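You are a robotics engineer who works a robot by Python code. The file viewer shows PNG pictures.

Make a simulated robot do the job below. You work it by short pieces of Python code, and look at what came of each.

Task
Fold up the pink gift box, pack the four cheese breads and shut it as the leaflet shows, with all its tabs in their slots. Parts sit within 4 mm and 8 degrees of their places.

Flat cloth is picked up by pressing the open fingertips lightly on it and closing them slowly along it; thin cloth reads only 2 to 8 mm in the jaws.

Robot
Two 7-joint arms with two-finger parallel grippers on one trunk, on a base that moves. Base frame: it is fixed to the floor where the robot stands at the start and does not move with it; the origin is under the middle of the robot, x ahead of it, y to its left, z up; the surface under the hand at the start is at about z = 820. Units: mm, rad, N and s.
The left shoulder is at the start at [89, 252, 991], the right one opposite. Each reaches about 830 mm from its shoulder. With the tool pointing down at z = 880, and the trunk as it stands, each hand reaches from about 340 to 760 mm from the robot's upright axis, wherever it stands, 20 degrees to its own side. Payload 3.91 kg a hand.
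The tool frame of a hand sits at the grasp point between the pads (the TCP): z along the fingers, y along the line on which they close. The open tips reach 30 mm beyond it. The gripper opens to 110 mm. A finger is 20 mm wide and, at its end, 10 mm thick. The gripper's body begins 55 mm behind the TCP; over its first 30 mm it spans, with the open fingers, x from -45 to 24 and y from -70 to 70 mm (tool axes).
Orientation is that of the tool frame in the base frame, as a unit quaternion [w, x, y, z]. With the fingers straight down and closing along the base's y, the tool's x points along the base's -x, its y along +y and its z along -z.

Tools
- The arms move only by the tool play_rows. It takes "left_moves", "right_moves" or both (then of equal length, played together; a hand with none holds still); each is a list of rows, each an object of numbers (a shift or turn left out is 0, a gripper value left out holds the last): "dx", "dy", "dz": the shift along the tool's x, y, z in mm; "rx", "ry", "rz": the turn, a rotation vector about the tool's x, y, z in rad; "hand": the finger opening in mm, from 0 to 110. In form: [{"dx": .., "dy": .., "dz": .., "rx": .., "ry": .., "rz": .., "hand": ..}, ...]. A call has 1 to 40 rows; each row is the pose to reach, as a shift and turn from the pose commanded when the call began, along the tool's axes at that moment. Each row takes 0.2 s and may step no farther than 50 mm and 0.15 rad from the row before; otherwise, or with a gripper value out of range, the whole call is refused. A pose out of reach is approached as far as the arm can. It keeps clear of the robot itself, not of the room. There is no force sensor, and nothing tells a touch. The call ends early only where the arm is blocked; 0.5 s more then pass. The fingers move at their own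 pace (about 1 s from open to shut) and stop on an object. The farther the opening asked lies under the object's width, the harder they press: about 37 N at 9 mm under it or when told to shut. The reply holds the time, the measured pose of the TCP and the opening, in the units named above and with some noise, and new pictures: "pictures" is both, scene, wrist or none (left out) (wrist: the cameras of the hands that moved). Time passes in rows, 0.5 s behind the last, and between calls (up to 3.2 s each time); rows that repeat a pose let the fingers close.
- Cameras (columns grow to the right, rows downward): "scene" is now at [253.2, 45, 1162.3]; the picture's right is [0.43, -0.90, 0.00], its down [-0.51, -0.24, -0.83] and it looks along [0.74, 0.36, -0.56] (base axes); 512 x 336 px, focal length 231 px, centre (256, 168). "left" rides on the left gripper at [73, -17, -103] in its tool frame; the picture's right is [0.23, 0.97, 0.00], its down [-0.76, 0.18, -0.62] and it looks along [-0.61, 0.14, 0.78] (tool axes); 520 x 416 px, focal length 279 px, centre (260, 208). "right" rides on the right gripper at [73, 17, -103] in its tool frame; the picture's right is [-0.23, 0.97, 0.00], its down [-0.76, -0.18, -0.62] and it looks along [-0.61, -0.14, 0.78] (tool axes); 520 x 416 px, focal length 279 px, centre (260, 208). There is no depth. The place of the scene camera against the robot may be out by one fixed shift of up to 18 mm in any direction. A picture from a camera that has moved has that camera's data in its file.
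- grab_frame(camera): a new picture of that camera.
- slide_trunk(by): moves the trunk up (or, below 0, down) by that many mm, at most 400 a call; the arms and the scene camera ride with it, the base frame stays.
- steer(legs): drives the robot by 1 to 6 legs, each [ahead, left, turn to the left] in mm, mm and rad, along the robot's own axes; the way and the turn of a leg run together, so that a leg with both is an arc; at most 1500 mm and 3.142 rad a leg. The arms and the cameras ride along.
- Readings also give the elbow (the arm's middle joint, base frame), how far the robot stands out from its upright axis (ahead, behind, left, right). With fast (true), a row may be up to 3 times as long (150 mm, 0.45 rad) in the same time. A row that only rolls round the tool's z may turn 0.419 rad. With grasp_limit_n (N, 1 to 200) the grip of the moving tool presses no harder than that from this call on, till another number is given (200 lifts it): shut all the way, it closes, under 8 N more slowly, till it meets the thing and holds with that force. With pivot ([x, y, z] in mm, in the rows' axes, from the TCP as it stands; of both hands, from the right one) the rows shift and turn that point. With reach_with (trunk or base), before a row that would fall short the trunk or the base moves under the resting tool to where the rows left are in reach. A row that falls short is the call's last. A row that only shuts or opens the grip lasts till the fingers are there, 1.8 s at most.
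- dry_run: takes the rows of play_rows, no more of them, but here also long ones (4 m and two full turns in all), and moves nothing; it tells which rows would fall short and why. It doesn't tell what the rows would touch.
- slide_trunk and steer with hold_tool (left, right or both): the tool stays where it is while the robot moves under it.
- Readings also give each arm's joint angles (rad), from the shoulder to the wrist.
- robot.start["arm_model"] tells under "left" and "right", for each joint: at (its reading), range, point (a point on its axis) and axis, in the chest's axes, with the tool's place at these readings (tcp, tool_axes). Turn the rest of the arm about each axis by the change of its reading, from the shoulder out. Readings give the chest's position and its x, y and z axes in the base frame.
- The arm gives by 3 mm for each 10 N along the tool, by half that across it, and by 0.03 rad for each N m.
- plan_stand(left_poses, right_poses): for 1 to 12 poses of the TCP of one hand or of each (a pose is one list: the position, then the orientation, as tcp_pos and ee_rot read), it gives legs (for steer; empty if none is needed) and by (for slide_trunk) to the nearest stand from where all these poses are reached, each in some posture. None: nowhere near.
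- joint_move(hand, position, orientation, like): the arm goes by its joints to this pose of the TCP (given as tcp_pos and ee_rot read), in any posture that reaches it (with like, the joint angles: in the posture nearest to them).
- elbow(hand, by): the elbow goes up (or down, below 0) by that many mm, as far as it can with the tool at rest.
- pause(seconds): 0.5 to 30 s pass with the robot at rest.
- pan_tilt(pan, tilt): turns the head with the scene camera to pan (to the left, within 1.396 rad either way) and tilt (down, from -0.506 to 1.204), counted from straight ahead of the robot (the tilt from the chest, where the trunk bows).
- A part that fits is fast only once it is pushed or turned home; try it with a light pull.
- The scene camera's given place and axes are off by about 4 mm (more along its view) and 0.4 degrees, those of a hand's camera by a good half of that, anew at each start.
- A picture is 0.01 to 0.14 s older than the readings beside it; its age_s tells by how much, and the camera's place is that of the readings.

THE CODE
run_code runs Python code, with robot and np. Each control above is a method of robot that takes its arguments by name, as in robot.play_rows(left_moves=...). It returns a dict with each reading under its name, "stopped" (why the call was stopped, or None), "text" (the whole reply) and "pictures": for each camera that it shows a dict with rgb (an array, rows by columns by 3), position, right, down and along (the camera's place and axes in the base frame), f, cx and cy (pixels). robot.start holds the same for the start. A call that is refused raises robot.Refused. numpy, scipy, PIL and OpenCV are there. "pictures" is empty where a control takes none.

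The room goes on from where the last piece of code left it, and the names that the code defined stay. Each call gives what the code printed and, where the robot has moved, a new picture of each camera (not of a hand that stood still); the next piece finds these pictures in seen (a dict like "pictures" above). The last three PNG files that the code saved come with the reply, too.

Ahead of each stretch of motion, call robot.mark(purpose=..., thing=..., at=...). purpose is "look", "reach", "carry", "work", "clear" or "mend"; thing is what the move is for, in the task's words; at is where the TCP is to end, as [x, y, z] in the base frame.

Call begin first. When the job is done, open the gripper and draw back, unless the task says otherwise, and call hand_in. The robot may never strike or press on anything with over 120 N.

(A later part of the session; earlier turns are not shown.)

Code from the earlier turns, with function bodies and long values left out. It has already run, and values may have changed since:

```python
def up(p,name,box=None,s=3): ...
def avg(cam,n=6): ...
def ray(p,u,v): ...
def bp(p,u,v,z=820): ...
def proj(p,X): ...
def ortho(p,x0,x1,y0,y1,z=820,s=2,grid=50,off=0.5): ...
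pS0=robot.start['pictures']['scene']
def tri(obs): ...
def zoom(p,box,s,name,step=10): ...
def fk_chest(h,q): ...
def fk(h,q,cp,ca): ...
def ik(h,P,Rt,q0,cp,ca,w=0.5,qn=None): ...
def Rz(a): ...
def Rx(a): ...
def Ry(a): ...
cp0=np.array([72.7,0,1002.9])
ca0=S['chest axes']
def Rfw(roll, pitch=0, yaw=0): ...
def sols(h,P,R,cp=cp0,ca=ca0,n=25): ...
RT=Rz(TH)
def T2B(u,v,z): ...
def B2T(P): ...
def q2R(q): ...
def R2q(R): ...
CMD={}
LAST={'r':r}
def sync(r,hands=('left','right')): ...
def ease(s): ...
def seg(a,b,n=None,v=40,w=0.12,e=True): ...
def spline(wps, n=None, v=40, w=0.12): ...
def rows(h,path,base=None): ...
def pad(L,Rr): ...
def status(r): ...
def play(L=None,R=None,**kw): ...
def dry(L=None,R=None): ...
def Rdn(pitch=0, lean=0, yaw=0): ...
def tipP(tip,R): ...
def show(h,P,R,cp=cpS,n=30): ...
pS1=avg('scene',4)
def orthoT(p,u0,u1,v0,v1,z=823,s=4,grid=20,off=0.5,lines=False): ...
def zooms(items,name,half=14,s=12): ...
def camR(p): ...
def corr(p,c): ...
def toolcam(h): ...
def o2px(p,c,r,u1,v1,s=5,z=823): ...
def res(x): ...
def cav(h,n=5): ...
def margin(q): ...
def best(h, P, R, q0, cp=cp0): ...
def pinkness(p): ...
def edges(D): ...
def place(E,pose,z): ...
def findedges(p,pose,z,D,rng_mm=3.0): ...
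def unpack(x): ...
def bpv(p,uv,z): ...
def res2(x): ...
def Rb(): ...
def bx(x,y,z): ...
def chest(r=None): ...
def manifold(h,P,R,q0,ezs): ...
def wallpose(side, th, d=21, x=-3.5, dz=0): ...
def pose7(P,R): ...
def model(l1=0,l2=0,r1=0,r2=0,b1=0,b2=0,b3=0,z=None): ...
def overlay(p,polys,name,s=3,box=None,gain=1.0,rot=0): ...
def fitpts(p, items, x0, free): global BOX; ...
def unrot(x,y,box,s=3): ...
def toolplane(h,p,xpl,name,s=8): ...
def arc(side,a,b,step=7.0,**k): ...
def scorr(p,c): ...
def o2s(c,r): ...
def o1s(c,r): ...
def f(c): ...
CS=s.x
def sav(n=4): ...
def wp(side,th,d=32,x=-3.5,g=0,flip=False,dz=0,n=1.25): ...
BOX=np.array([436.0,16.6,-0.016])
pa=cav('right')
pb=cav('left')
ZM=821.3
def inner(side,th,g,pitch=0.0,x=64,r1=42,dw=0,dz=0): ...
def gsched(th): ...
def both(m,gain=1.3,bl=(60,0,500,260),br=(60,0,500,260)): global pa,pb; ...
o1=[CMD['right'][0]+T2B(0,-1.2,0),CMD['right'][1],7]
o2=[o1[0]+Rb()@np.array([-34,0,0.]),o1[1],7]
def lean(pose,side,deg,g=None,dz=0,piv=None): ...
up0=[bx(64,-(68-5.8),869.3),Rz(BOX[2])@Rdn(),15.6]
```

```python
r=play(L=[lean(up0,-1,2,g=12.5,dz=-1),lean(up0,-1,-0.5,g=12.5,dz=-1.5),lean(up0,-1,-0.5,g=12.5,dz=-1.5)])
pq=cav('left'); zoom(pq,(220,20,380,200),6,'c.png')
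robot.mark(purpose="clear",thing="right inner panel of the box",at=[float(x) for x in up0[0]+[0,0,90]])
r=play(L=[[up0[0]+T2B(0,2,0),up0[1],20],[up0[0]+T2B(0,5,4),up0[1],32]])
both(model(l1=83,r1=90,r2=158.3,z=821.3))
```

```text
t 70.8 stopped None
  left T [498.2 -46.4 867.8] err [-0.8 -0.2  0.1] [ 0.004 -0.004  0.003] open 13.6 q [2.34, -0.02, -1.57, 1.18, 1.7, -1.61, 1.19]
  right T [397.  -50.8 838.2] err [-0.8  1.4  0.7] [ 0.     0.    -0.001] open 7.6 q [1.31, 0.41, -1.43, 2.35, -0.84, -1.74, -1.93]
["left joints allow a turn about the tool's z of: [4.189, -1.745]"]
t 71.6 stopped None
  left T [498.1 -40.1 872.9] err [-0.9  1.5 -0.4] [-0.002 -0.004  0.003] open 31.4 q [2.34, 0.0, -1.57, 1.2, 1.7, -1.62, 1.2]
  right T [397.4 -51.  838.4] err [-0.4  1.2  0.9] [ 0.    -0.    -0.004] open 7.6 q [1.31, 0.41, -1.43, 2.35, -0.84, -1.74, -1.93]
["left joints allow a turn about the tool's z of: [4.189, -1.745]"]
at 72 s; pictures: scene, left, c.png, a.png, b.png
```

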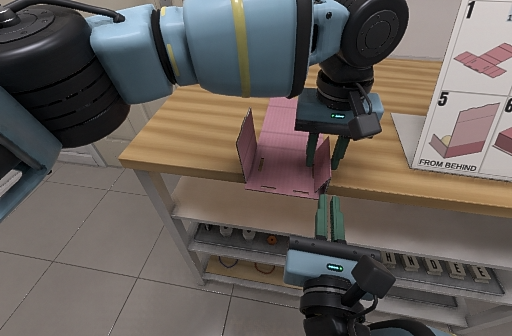

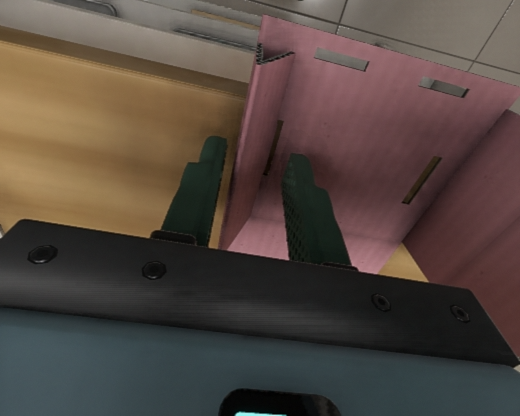

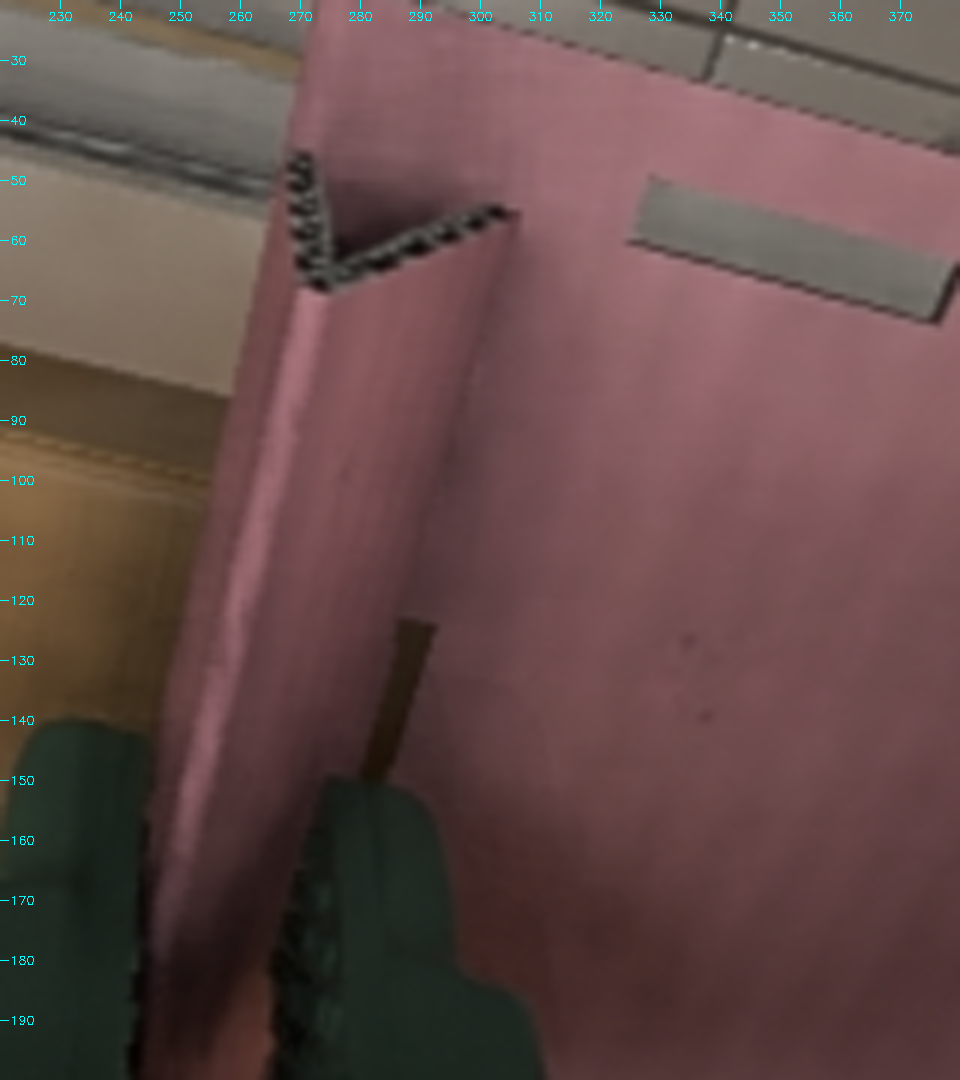

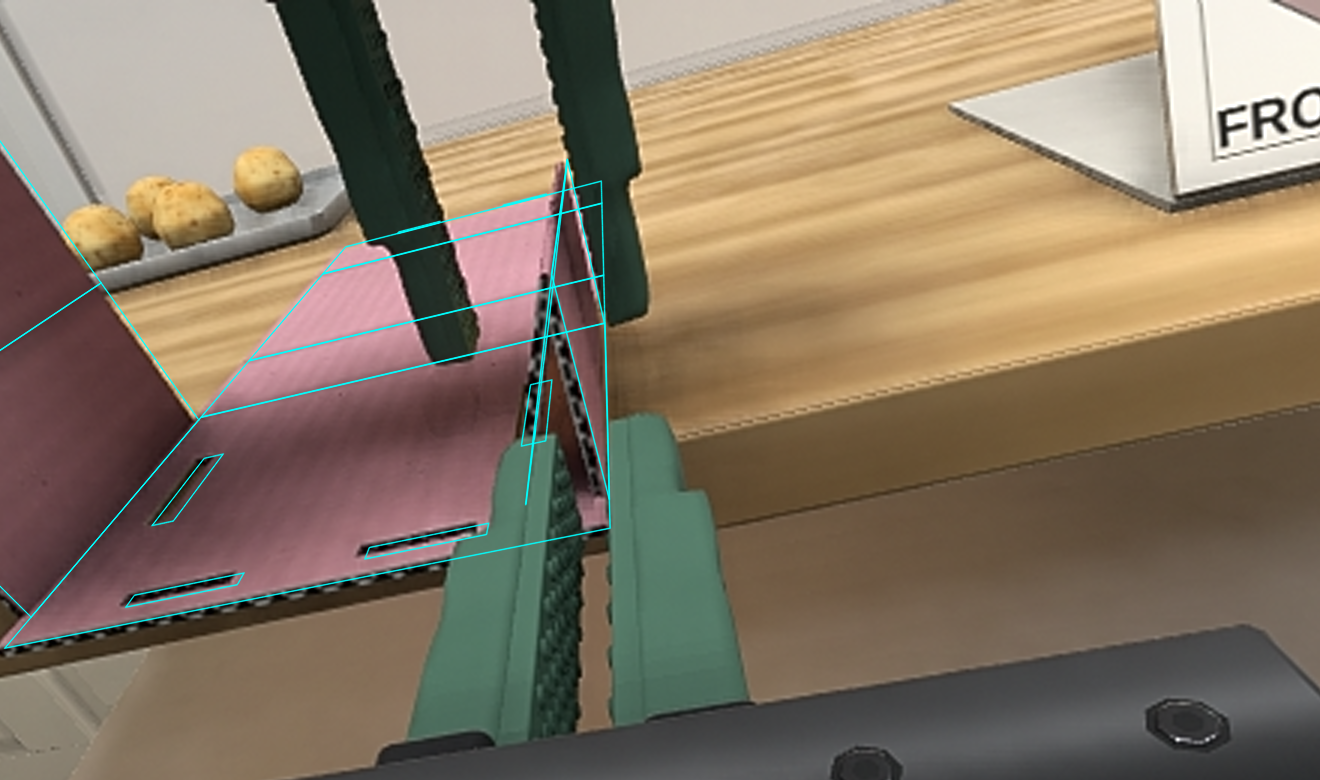

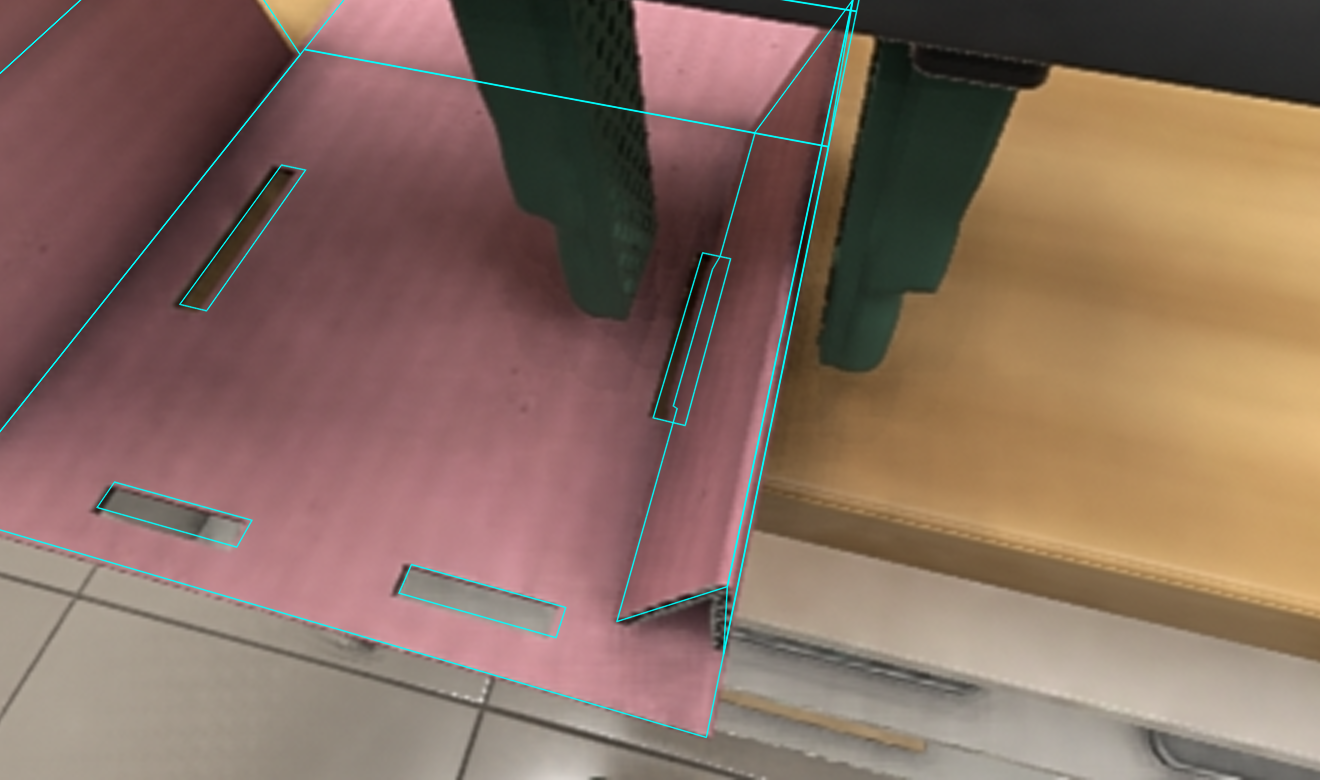

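```python
BOX=np.array([435.8,17.5,-0.016]); ZH=821.3
robot.mark(purpose="reach",thing="left inner panel of the box",at=[float(x) for x in inner(1,-20,46)[0]])
stL=inner(1,-22,46); Rv=stL[1]
L=spline([CMD['left'],[CMD['left'][0]+T2B(0,2,40),Rv,36],[bx(64,20,958),Rv,46],[stL[0]+T2B(0,-6,28),Rv,46],stL],v=35)
a1=wp(1,86,x=-38,d=16.3,g=16,n=0); a2=wp(1,86,x=-4,d=16.3,g=16,n=0)
Rr=seg(CMD['right'],a1,v=30)+seg(a1,a2,n=4)
print(len(L),len(Rr)); _=dry(L=L+[inner(1,t,gsched(t)) for t in (10,40,70,100,140)],R=Rr)
r=play(L=L,R=Rr)
both(model(l1=83,r1=90,r2=158.3,z=821.3))
```

```text
10 10
every row is in reach
t 74.3 stopped None
  left T [503.9 136.2 930.1] err [ 2.2  2.1 -0.2] [-0.004  0.     0.003] open 46.2 q [2.42, 0.46, -1.49, 1.52, 1.76, -1.75, 1.06]
  right T [431.2  86.8 837.2] err [-1.7  0.1 -0.4] [-0.001 -0.001 -0.   ] open 15.5 q [1.28, -0.03, -1.34, 1.92, -0.9, -1.63, -2.08]
["left joints allow a turn about the tool's z of: [4.014, -1.92]", "right joints allow a turn about the tool's z of: [2.793, -1.396]"]
at 74 s; pictures: scene, right, left, a.png, b.png
```

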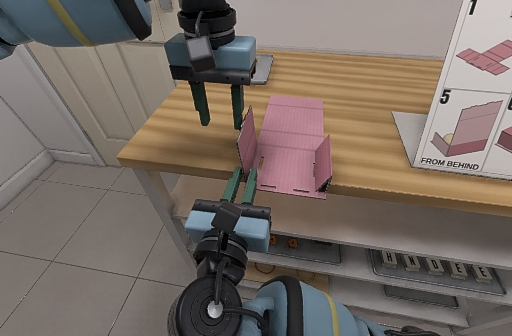

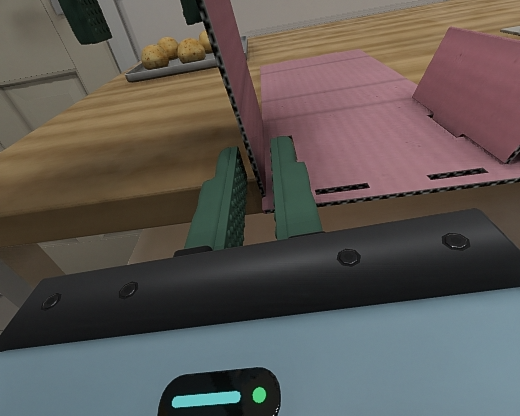

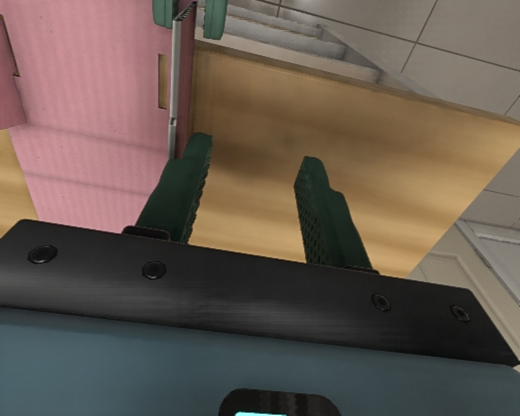

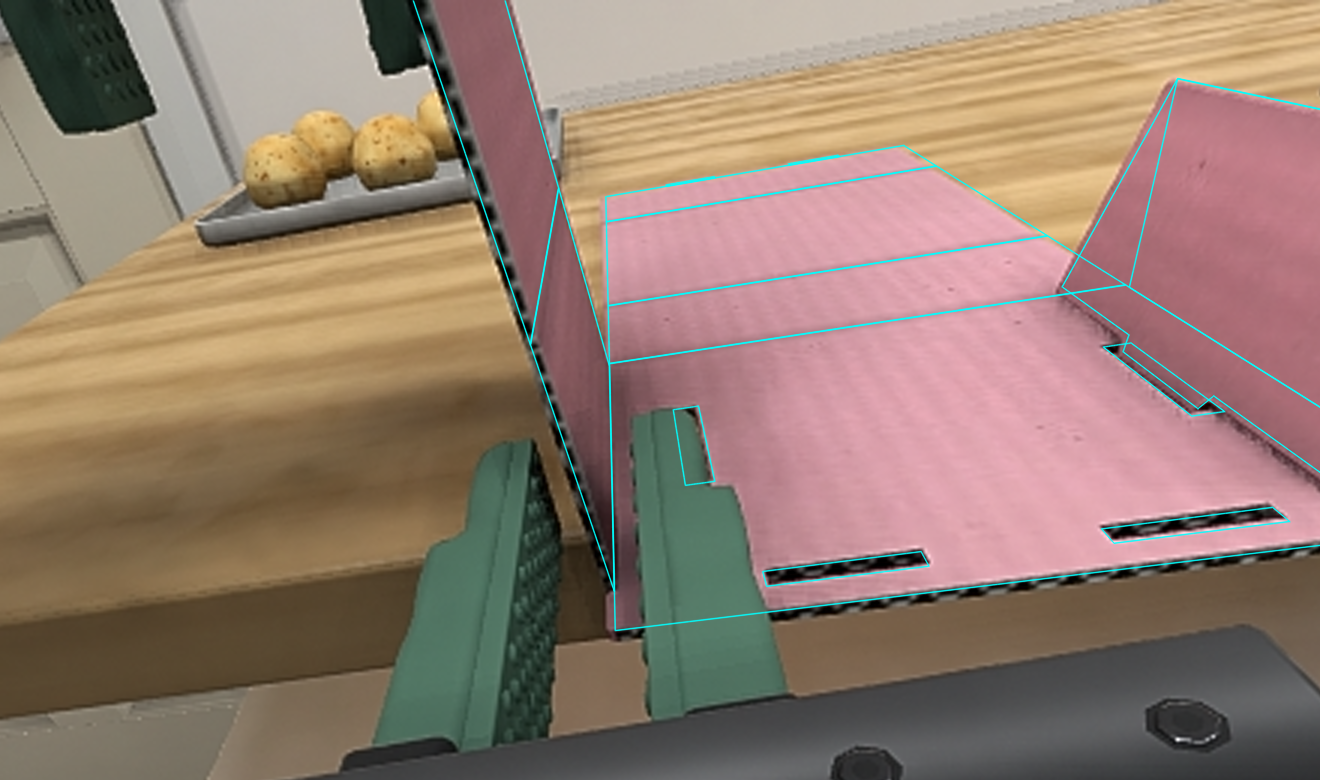

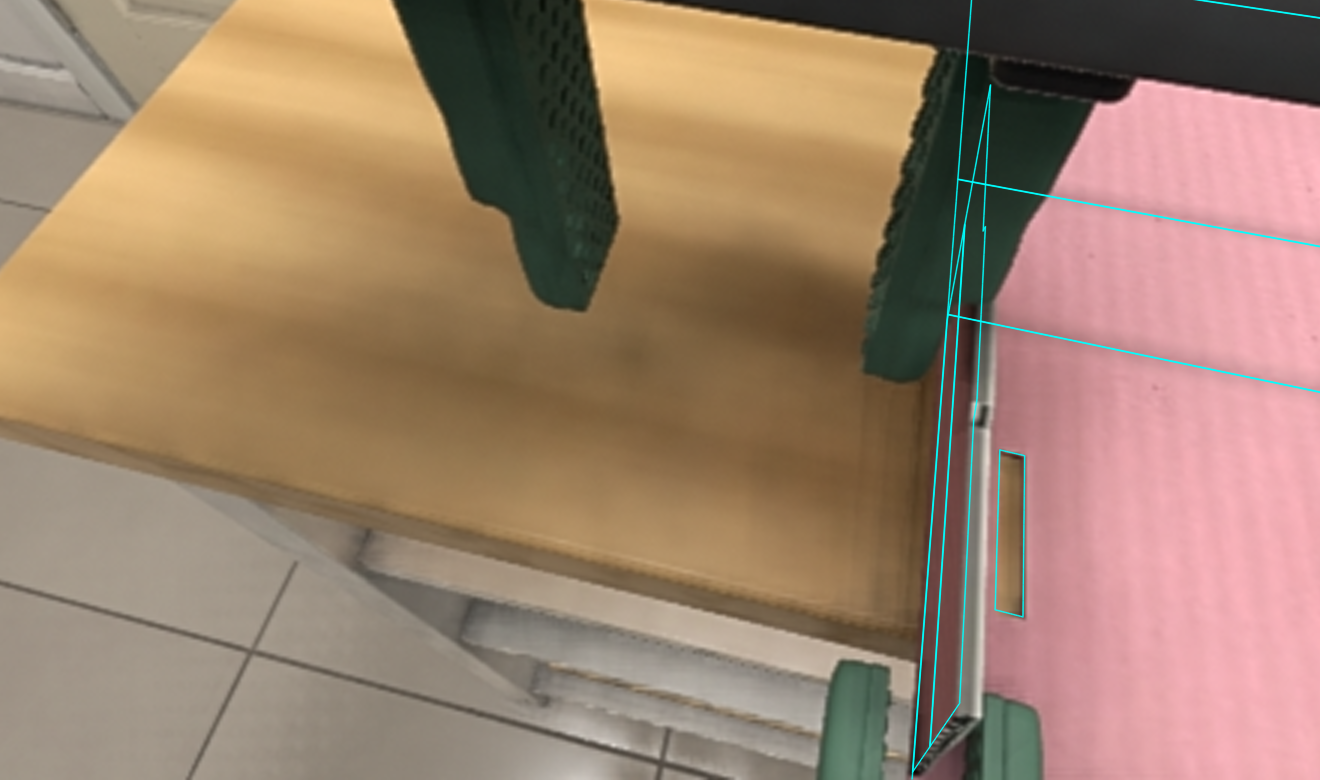

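```python
robot.mark(purpose="work",thing="left inner panel of the box",at=[float(x) for x in inner(1,158,14)[0]])
r=play(R=[wp(1,86,x=-3.5,d=16.3,g=0,n=0)])
ths=[-10,3,16,29,42,55,68,81,93,104,114,123,131,137,140,140]
r=play(L=[lean(inner(1,t,gsched(t),x=63),1,4*min(1,(t+22)/50)) for t in ths])
both(model(l1=86,l2=140,r1=90,r2=158.3,z=821.3))
```

```text
t 74.9 stopped None
  left T [503.8 136.  930.3] err [2.1 1.9 0. ] [-0.004  0.     0.003] open 46.2 q [2.42, 0.46, -1.49, 1.52, 1.76, -1.75, 1.06]
  right T [431.3  86.7 837.1] err [-2.1  0.1 -0.5] [-0.004 -0.001  0.003] open 1.9 q [1.28, -0.03, -1.34, 1.92, -0.9, -1.63, -2.08]
["right joints allow a turn about the tool's z of: [2.793, -1.396]"]
t 78.2 stopped None
  left T [499.7  77.3 872.9] err [-0.1  0.3  1.7] [-0.002  0.002  0.005] open 26.3 q [2.31, 0.37, -1.52, 1.52, 1.7, -1.6, 1.15]
  right T [431.3  88.  838.3] err [-2.2  1.3  0.7] [-0.003  0.001  0.004] open 1.9 q [1.29, -0.03, -1.35, 1.91, -0.9, -1.64, -2.07]
["left joints allow a turn about the tool's z of: [4.014, -1.92]"]
at 78 s; pictures: scene, right, left, a.png, b.png
```

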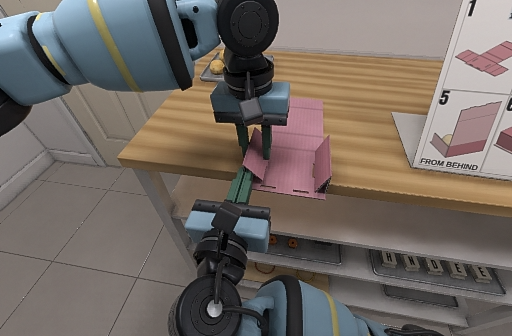

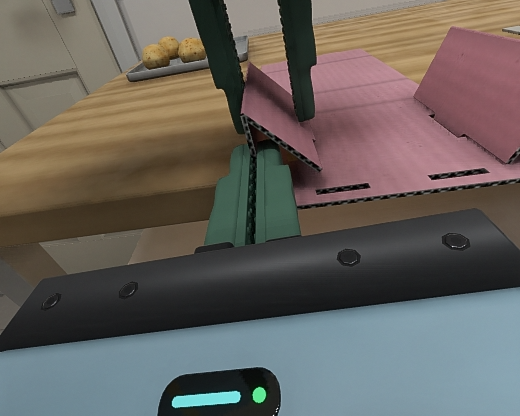

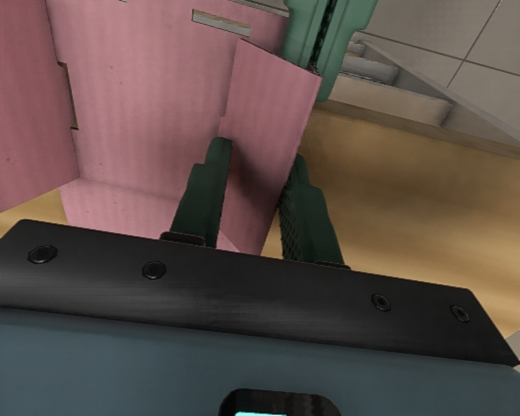

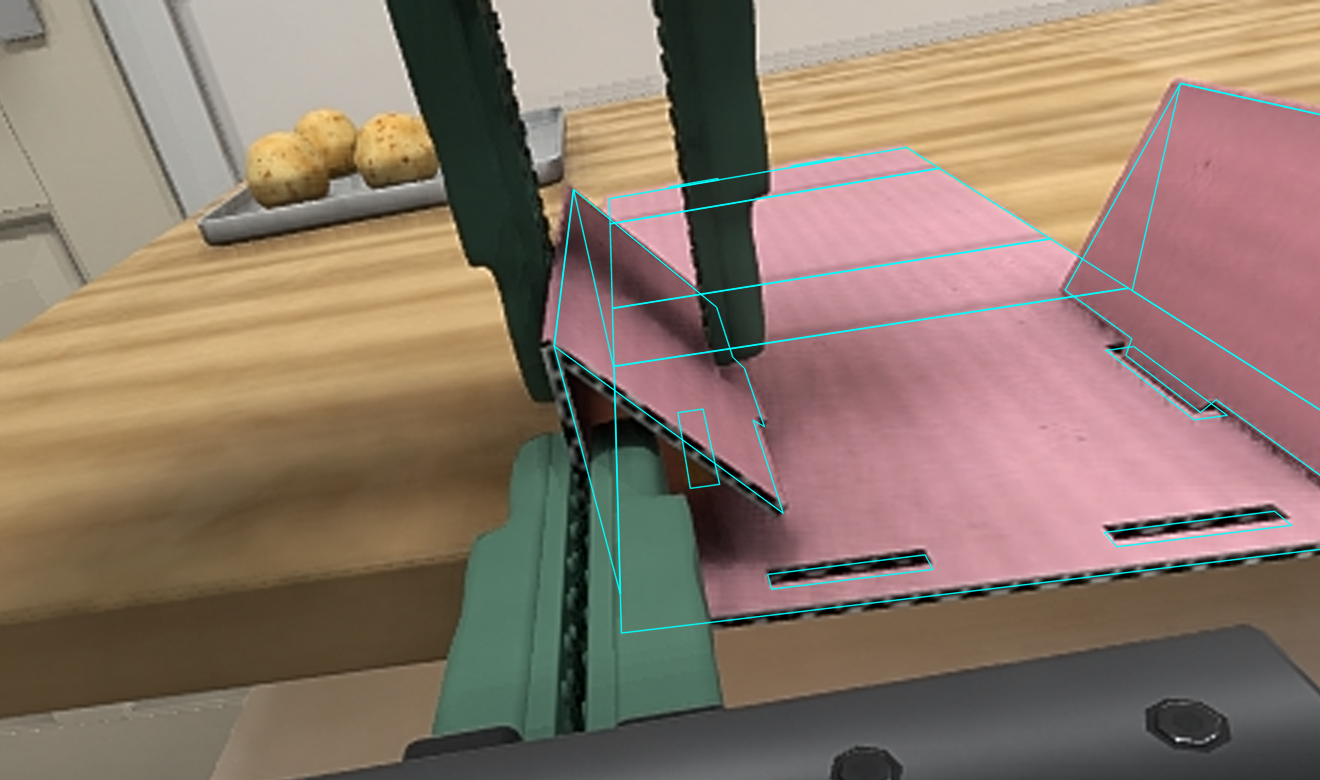

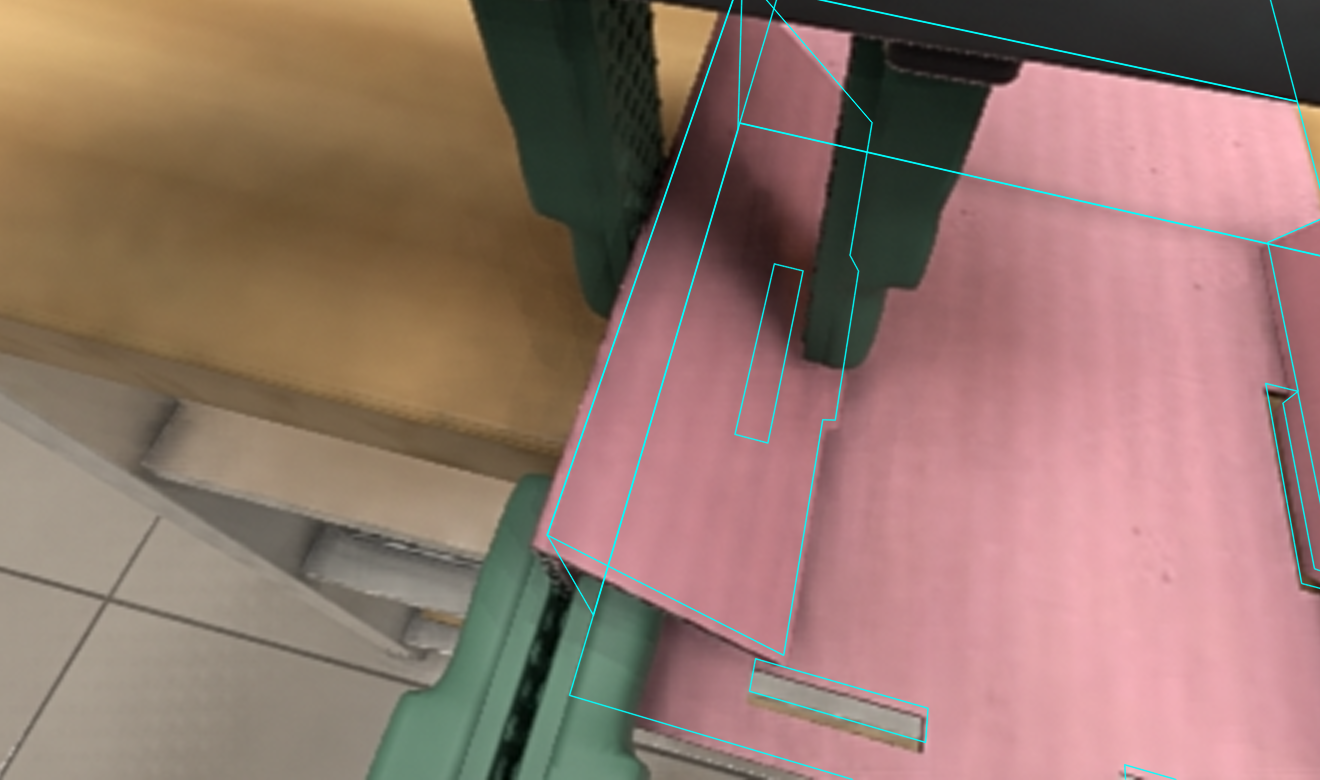

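```python
o1=[CMD['right'][0]+T2B(0,1.5,0),CMD['right'][1],7]; o2=[o1[0]+Rb()@np.array([-34,0,0.]),o1[1],7]
r=play(R=[o1]+seg(o1,o2,n=4))
def upw(w,z,g): return [bx(63,68-w,z),Rz(BOX[2])@Rdn(),g]
r=play(L=[lean(upw(9.5,870.5,22),1,4.5),lean(upw(7.3,870.3,17),1,5),lean(upw(5.2,870,11.8),1,5),lean(upw(5.2,870,11.8),1,5)])
both(model(l1=85,l2=162,r1=90,r2=158.3,z=821.3))
```

```text
t 79.6 stopped None
  left T [499.6  76.9 872.5] err [-0.2 -0.1  1.3] [-0.002  0.002  0.005] open 26.5 q [2.31, 0.37, -1.52, 1.52, 1.7, -1.6, 1.15]
  right T [397.5  88.4 837.6] err [-1.9 -0.3  0. ] [-0.003  0.     0.001] open 7.6 q [1.25, -0.04, -1.4, 1.97, -0.96, -1.7, -2.1]
["right joints allow a turn about the tool's z of: [2.967, -1.222]"]
t 80.7 stopped None
  left T [499.2  83.1 869.6] err [-0.7 -0.4 -0.7] [ 0.003 -0.003  0.005] open 12.5 q [2.31, 0.4, -1.53, 1.54, 1.7, -1.58, 1.14]
  right T [397.5  88.5 837.8] err [-1.9 -0.2  0.2] [-0.001  0.    -0.   ] open 7.6 q [1.24, -0.04, -1.4, 1.96, -0.96, -1.7, -2.09]
["left joints allow a turn about the tool's z of: [4.014, -1.92]"]
at 81 s; pictures: scene, right, left, a.png, b.png
```

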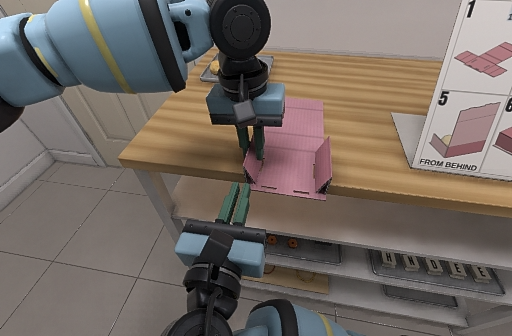

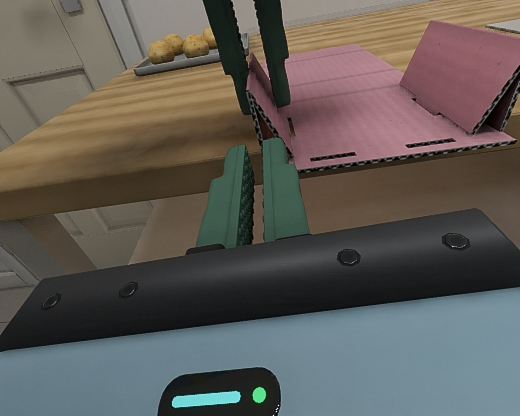

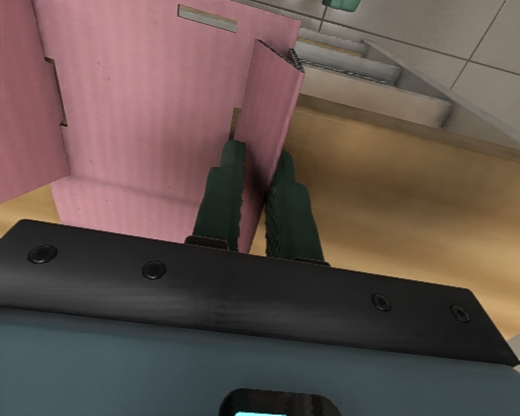

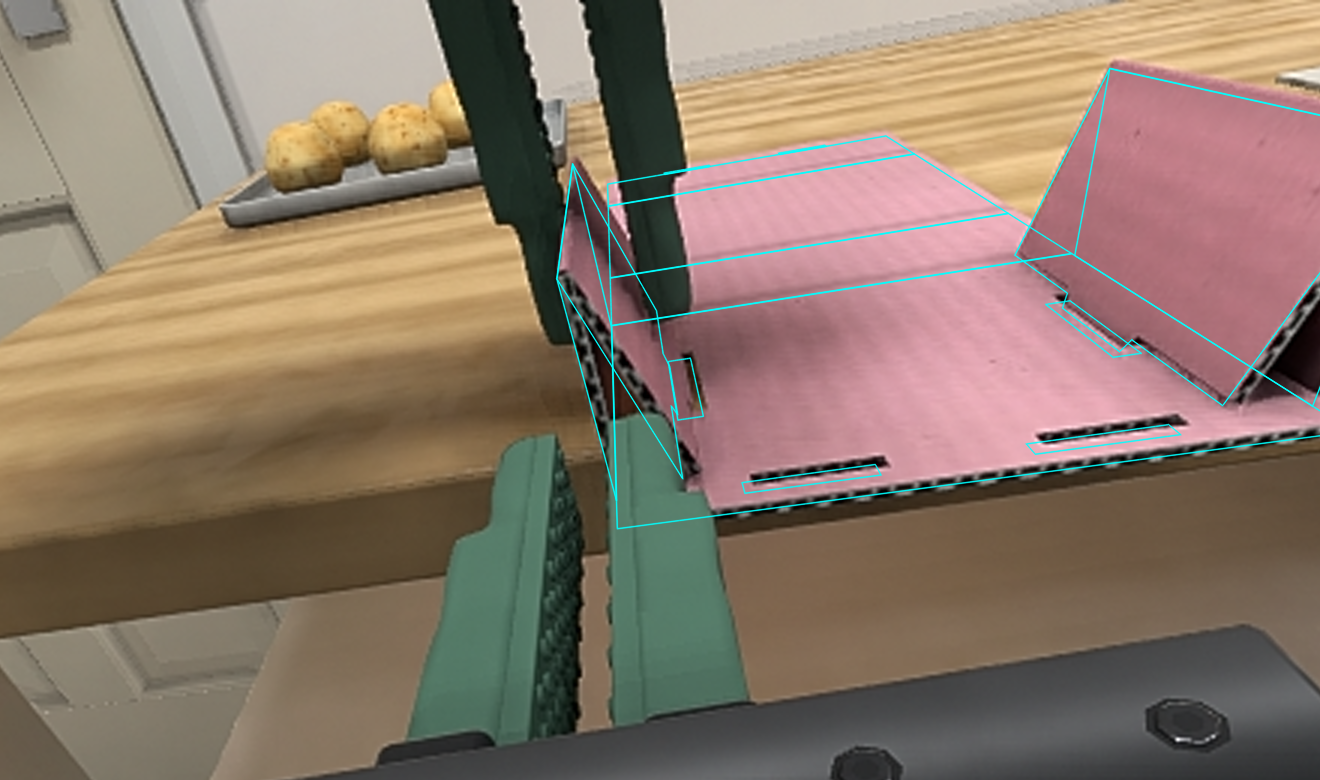

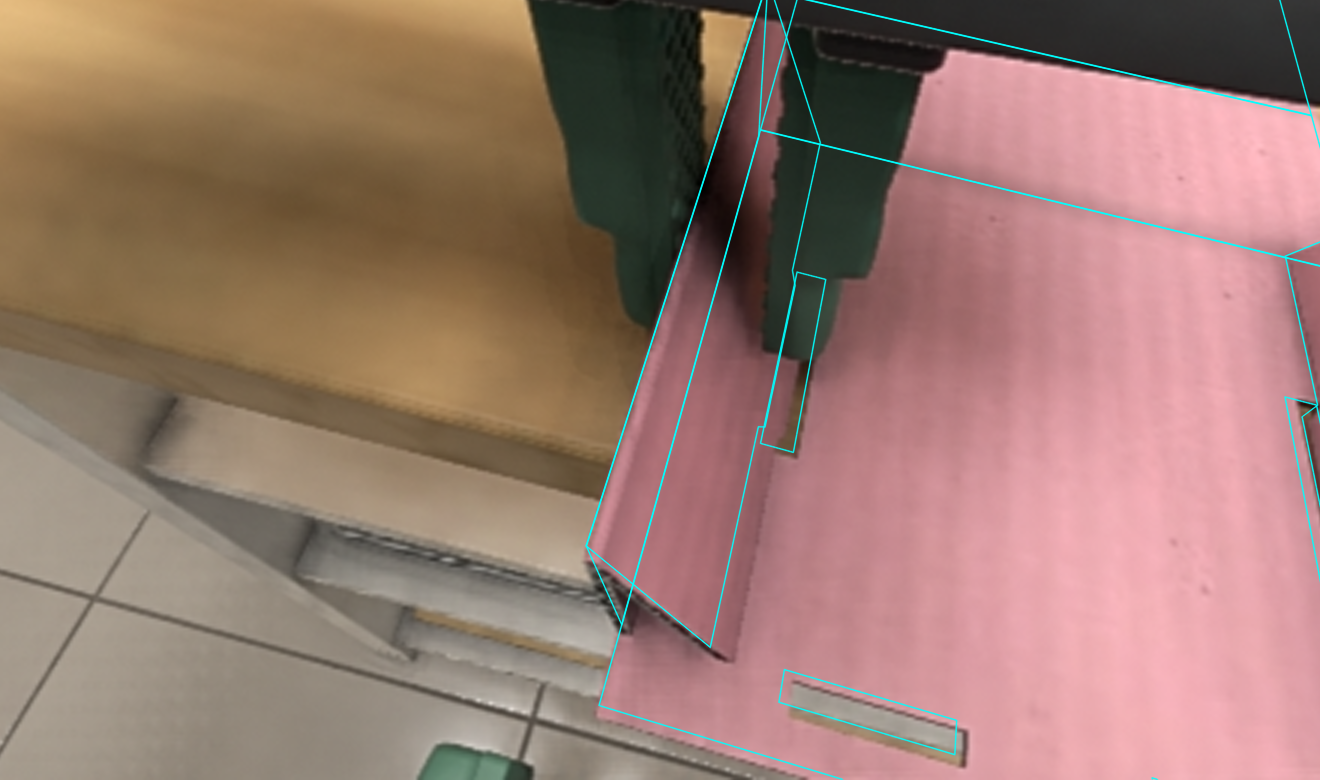

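```python
r=play(L=[lean(upw(5.2,869.6,11.8),1,2),lean(upw(5.2,869.2,11.8),1,-0.7),lean(upw(5.2,869.2,11.8),1,-0.7)])
both(model(l1=90,l2=158.3,r1=90,r2=158.3,z=821.3))
pS1['heading']=0; pS0['heading']=0
zoom(pS1,(115,45,215,105),14,'c.png')
```

```text
t 81.5 stopped None
  left T [499.7  80.  870.5] err [-0.   1.3  1.4] [-0.002  0.001  0.001] open 13.3 q [2.33, 0.34, -1.56, 1.5, 1.69, -1.64, 1.16]
  right T [397.3  88.8 838. ] err [-2.1  0.1  0.4] [-0.001  0.    -0.   ] open 7.6 q [1.24, -0.04, -1.4, 1.97, -0.96, -1.7, -2.09]
["left joints allow a turn about the tool's z of: [4.014, -2.269]"]
at 81 s; pictures: scene, left, a.png, b.png, c.png
```

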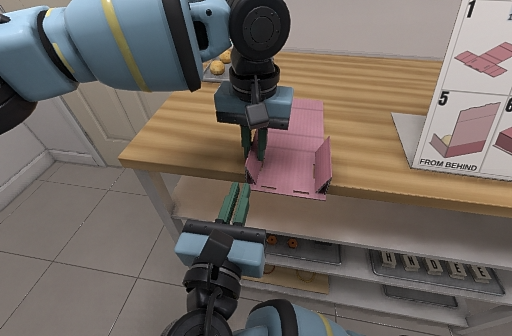

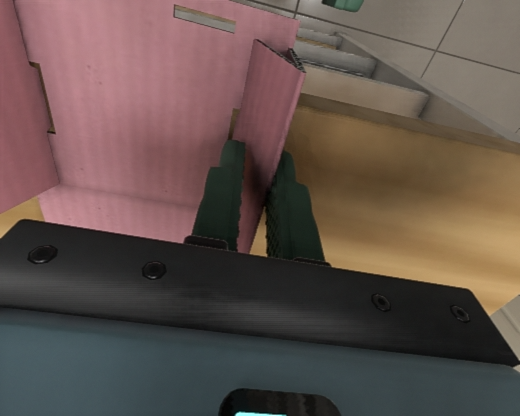

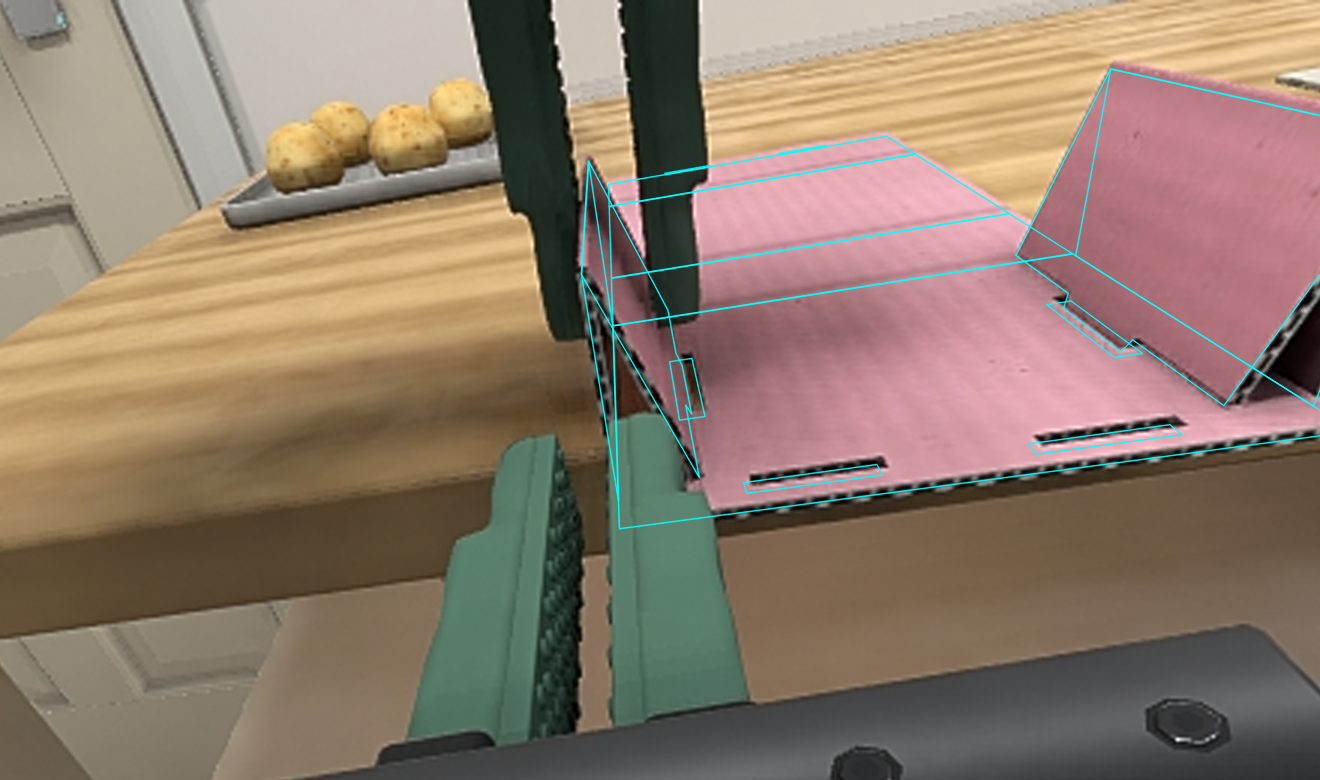

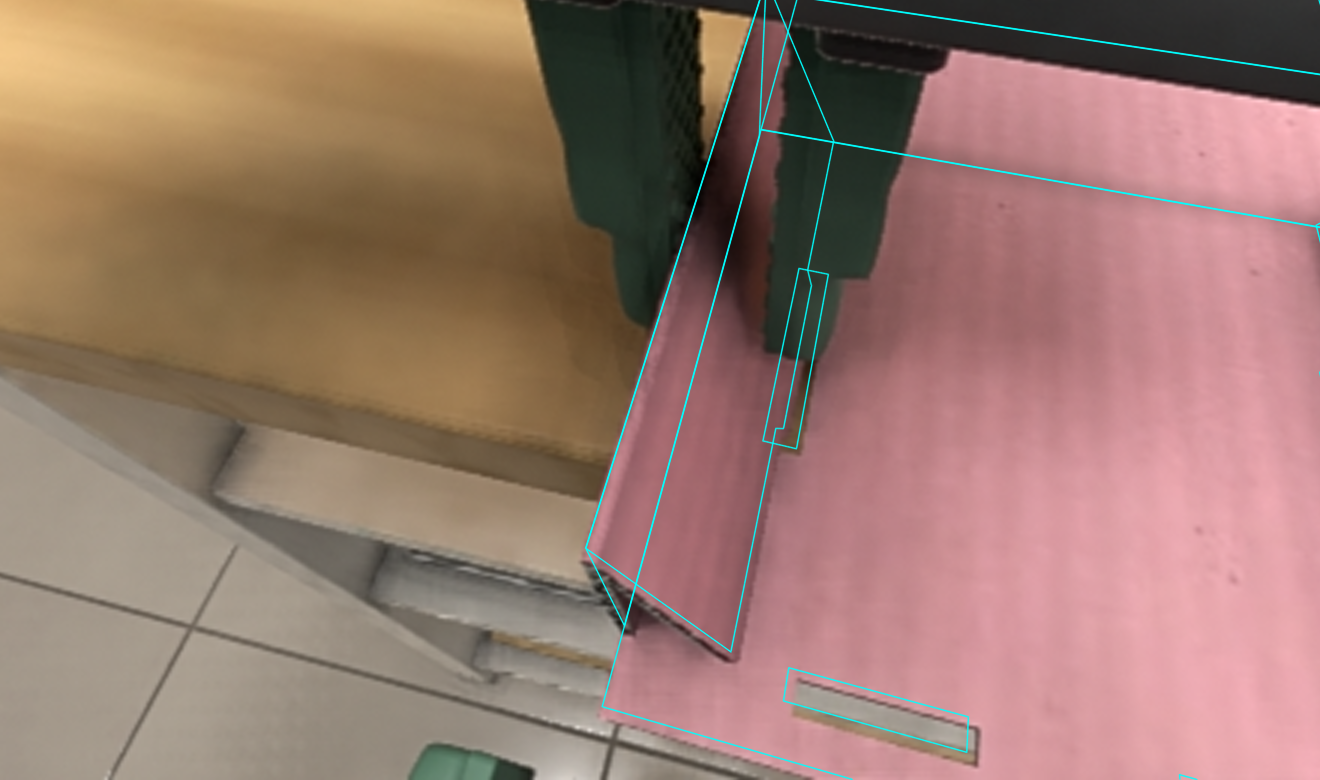

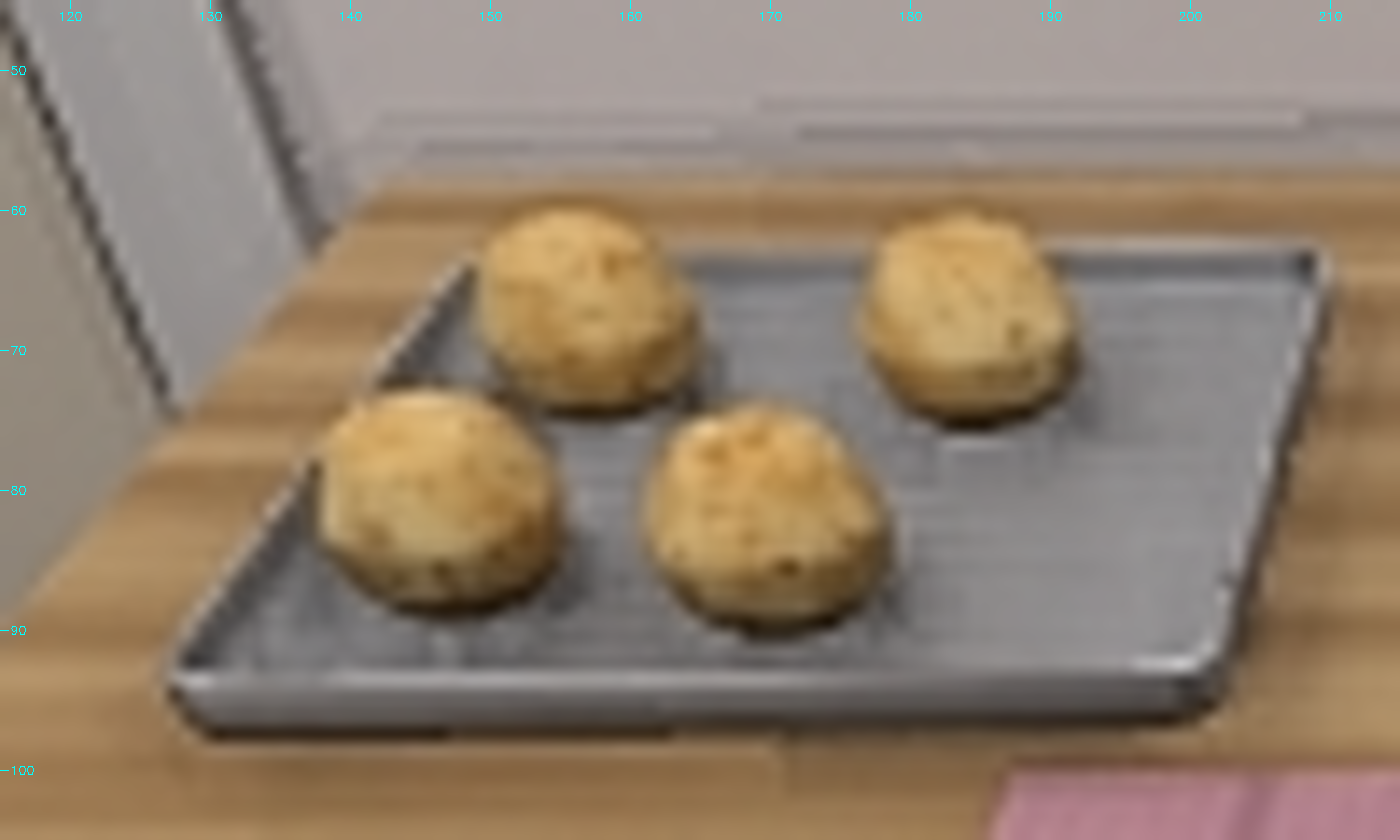

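```python
ps1=scorr(pS1,CS)
BR={}
for nm,a,b,wpx in(('NL',(161,52.3),(146.3,81),17.5),('FL',(173.3,43.7),(156.8,67.2),15.8),('NR',(196,45.7),(169.8,82),17.7),('FR',(213.7,36.7),(184.2,67.8),15.8)):
    X,e=tri([(pa,*a),(ps1,*b)]); BR[nm]=B2T(X); d=(X-ps1['position'])@ps1['along']
    print(nm,BR[nm].round(1),e,'dia',round(wpx*d/230.6,1), B2T(bp(ps1,*b,841)).round(1))
for tilt in(20,30,40):
    Rk=Rdn(np.radians(tilt))
    poses=[pose7(T2B(*BR[k][:2],833)-30*Rk[:,2],Rk) for k in BR]+[pose7(T2B(630,100,835)-30*Rk[:,2],Rk)]
    print(tilt,robot.plan_stand(left_poses=poses)['text'].replace('\n',' '))
```

```text
NL [855.5 256.7 845.5] [array([0.2, 0.1]), array([-0.1, -0. ])] dia 47.5 [864.8 260.9 841. ]
FL [945.4 254.8 845.7] [array([0.4, 0.1]), array([-0.3, -0.1])] dia 47.2 [956.2 258.4 841. ]
NR [846.3 190.6 846.6] [array([0.3, 0.1]), array([-0.2, -0.1])] dia 47.5 [857.7 194.4 841. ]
FR [939.1 170.9 845.7] [array([0., 0.]), array([-0., -0.])] dia 46.9 [950.3 174.3 841. ]
20 legs: [[225.0, 150.0, 0.0], [0.0, 0.0, -0.524]] by: 0.0
30 legs: [[225.0, 0.0, 0.0], [0.0, 0.0, -0.262]] by: -100.0
40 legs: [[225.0, 75.0, 0.0], [0.0, 0.0, -0.262]] by: -100.0
at 81 s; pictures: scene
```

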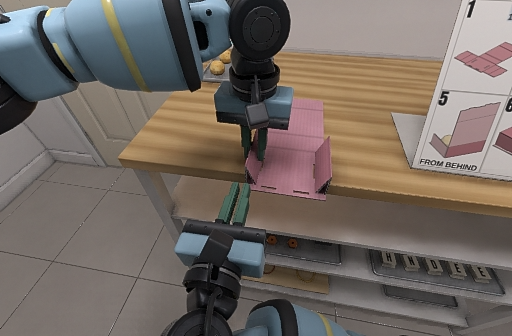

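```python
qA=np.array(LAST['r']['right_joint angles']); qB=np.array(LAST['r']['left_joint angles'])
cp,ca=chest()
SU,SV=150,140
def rel(P,R): return RT.T@(P-T2B(SU,SV,0)), RT.T@R
def showp(h,nm,P,R,q0):
    q,e=best(h,*rel(P,R),q0); el=fk(h,q,cp0,ca0)[2]
    print(nm,q.round(2),round(e,1),'elbowT',(el[3]+[SU,SV,0]).round(0),'wristT',(el[5]+[SU,SV,0]).round(0)); return q
uc,vf=630,55
d=np.radians
R45=Rdn(d(45),0,d(90))
q0=np.array([1.6,0.9,-1.4,2.2,0.3,-1.0,0.5])
for nm,tip,R in(('hold',(uc-62,vf+28,858),R45),('park',(550,-105,935),R45),('flap0',(uc,vf-25,880),Rdn(d(25),0,d(90))),('flap1',(uc,vf+5,838),Rdn(d(50),0,d(90)))):
    showp('right',nm,tipP(T2B(*tip),R),R,q0)
    for q in sols('right',*rel(tipP(T2B(*tip),R),R),n=12): print('      ',q.round(2),(fk('right',q,cp0,ca0)[2][3]+[SU,SV,0]).round(0))
for nm,tip,R in(('hook',(uc,365,805),Rdn(0,d(-40))),('vert',(uc,175,970),Rdn(0,d(-40))),('top',(uc,130,860),Rdn(0,d(-20))),('FR',(946,171,834),Rdn(d(38),0,d(-10))),('FL',(952,255,834),Rdn(d(38),0,d(-10))),('NR',(849,190,832),Rdn(d(15))),('pl',(uc-19,90,834),Rdn(d(38)))):
    showp('left',nm,tipP(T2B(*tip),R),R,qB)
```

```text
hold [ 1.74  0.82 -0.95  2.24  1.68 -1.21 -0.26] 0.0 elbowT [ 465. -339.  897.] wristT [ 568.  -72. 1014.]
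       [-0.44  2.28  1.07  2.25  2.15 -0.57 -0.55] [ 453. -348. 1091.]
       [ 1.76  0.83 -0.98  2.24 -1.45  1.19  2.88] [ 465. -341.  902.]
park [ 1.75  1.38 -0.74  2.15  2.27 -1.37 -0.76] 0.0 elbowT [ 323. -435.  975.] wristT [ 550. -261. 1091.]
       [ 1.6   1.34 -0.55  2.15 -0.91  1.42  2.42] [ 329. -432.  960.]
       [ 0.55  2.45 -0.11  2.15  0.12  0.95  1.33] [ 289. -328. 1241.]
       [ 0.28  1.8   0.56  2.15  2.51 -1.14 -1.02] [ 295. -432. 1068.]
flap0 [ 2.08  0.76 -1.13  1.97  1.77 -1.52 -0.34] 0.0 elbowT [ 499. -320.  971.] wristT [ 630.  -63. 1079.]
       [-0.09  2.55  0.76  1.97 -0.64  0.81  2.33] [ 444. -282. 1193.]
       [ 1.75  0.55 -0.69  1.97  1.57 -1.87 -0.31] [ 513. -271.  884.]
       [ 2.07  0.75 -1.12  1.97 -1.37  1.52  2.8 ] [ 500. -320.  969.]
flap1 [ 1.59  0.8  -0.83  2.02  1.74 -1.22 -0.55] 0.0 elbowT [ 454. -335.  865.] wristT [ 630. -108.  979.]
       [ 1.76  0.88 -1.05  2.02 -1.31  1.08  2.56] [ 455. -351.  904.]
       [-0.65  2.23  1.18  2.02  2.31 -0.65 -0.89] [ 459. -357. 1044.]
hook [ 2.04  1.21 -1.43  1.96  2.06 -1.13  0.62] 0.0 elbowT [384. 693. 972.] wristT [630. 506. 973.]
vert [ 2.26  0.67 -1.19  1.89  1.96 -1.28  1.27] 0.0 elbowT [ 516.  577. 1019.] wristT [ 630.  316. 1138.]
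top [ 2.26  0.42 -1.41  1.82  1.72 -1.39  1.42] 0.0 elbowT [ 554.  500. 1014.] wristT [ 630.  205. 1067.]
FR [ 2.28  0.08 -1.68  0.86  1.27 -1.01  0.73] 0.0 elbowT [ 572.  388. 1012.] wristT [ 813.  195. 1007.]
FL [ 2.28  0.28 -1.67  1.    1.29 -0.99  0.66] 0.0 elbowT [ 566.  456. 1012.] wristT [ 819.  279. 1007.]
NR [ 2.33  0.13 -1.63  0.99  1.5  -1.43  0.88] 0.0 elbowT [ 570.  404. 1031.] wristT [ 792.  190. 1044.]
pl [ 2.51  0.04 -1.75  2.05  1.17 -1.57  2.04] 0.0 elbowT [ 558.  376. 1087.] wristT [ 476.   90. 1007.]
at 81 s; pictures: none, as the robot has not moved
```

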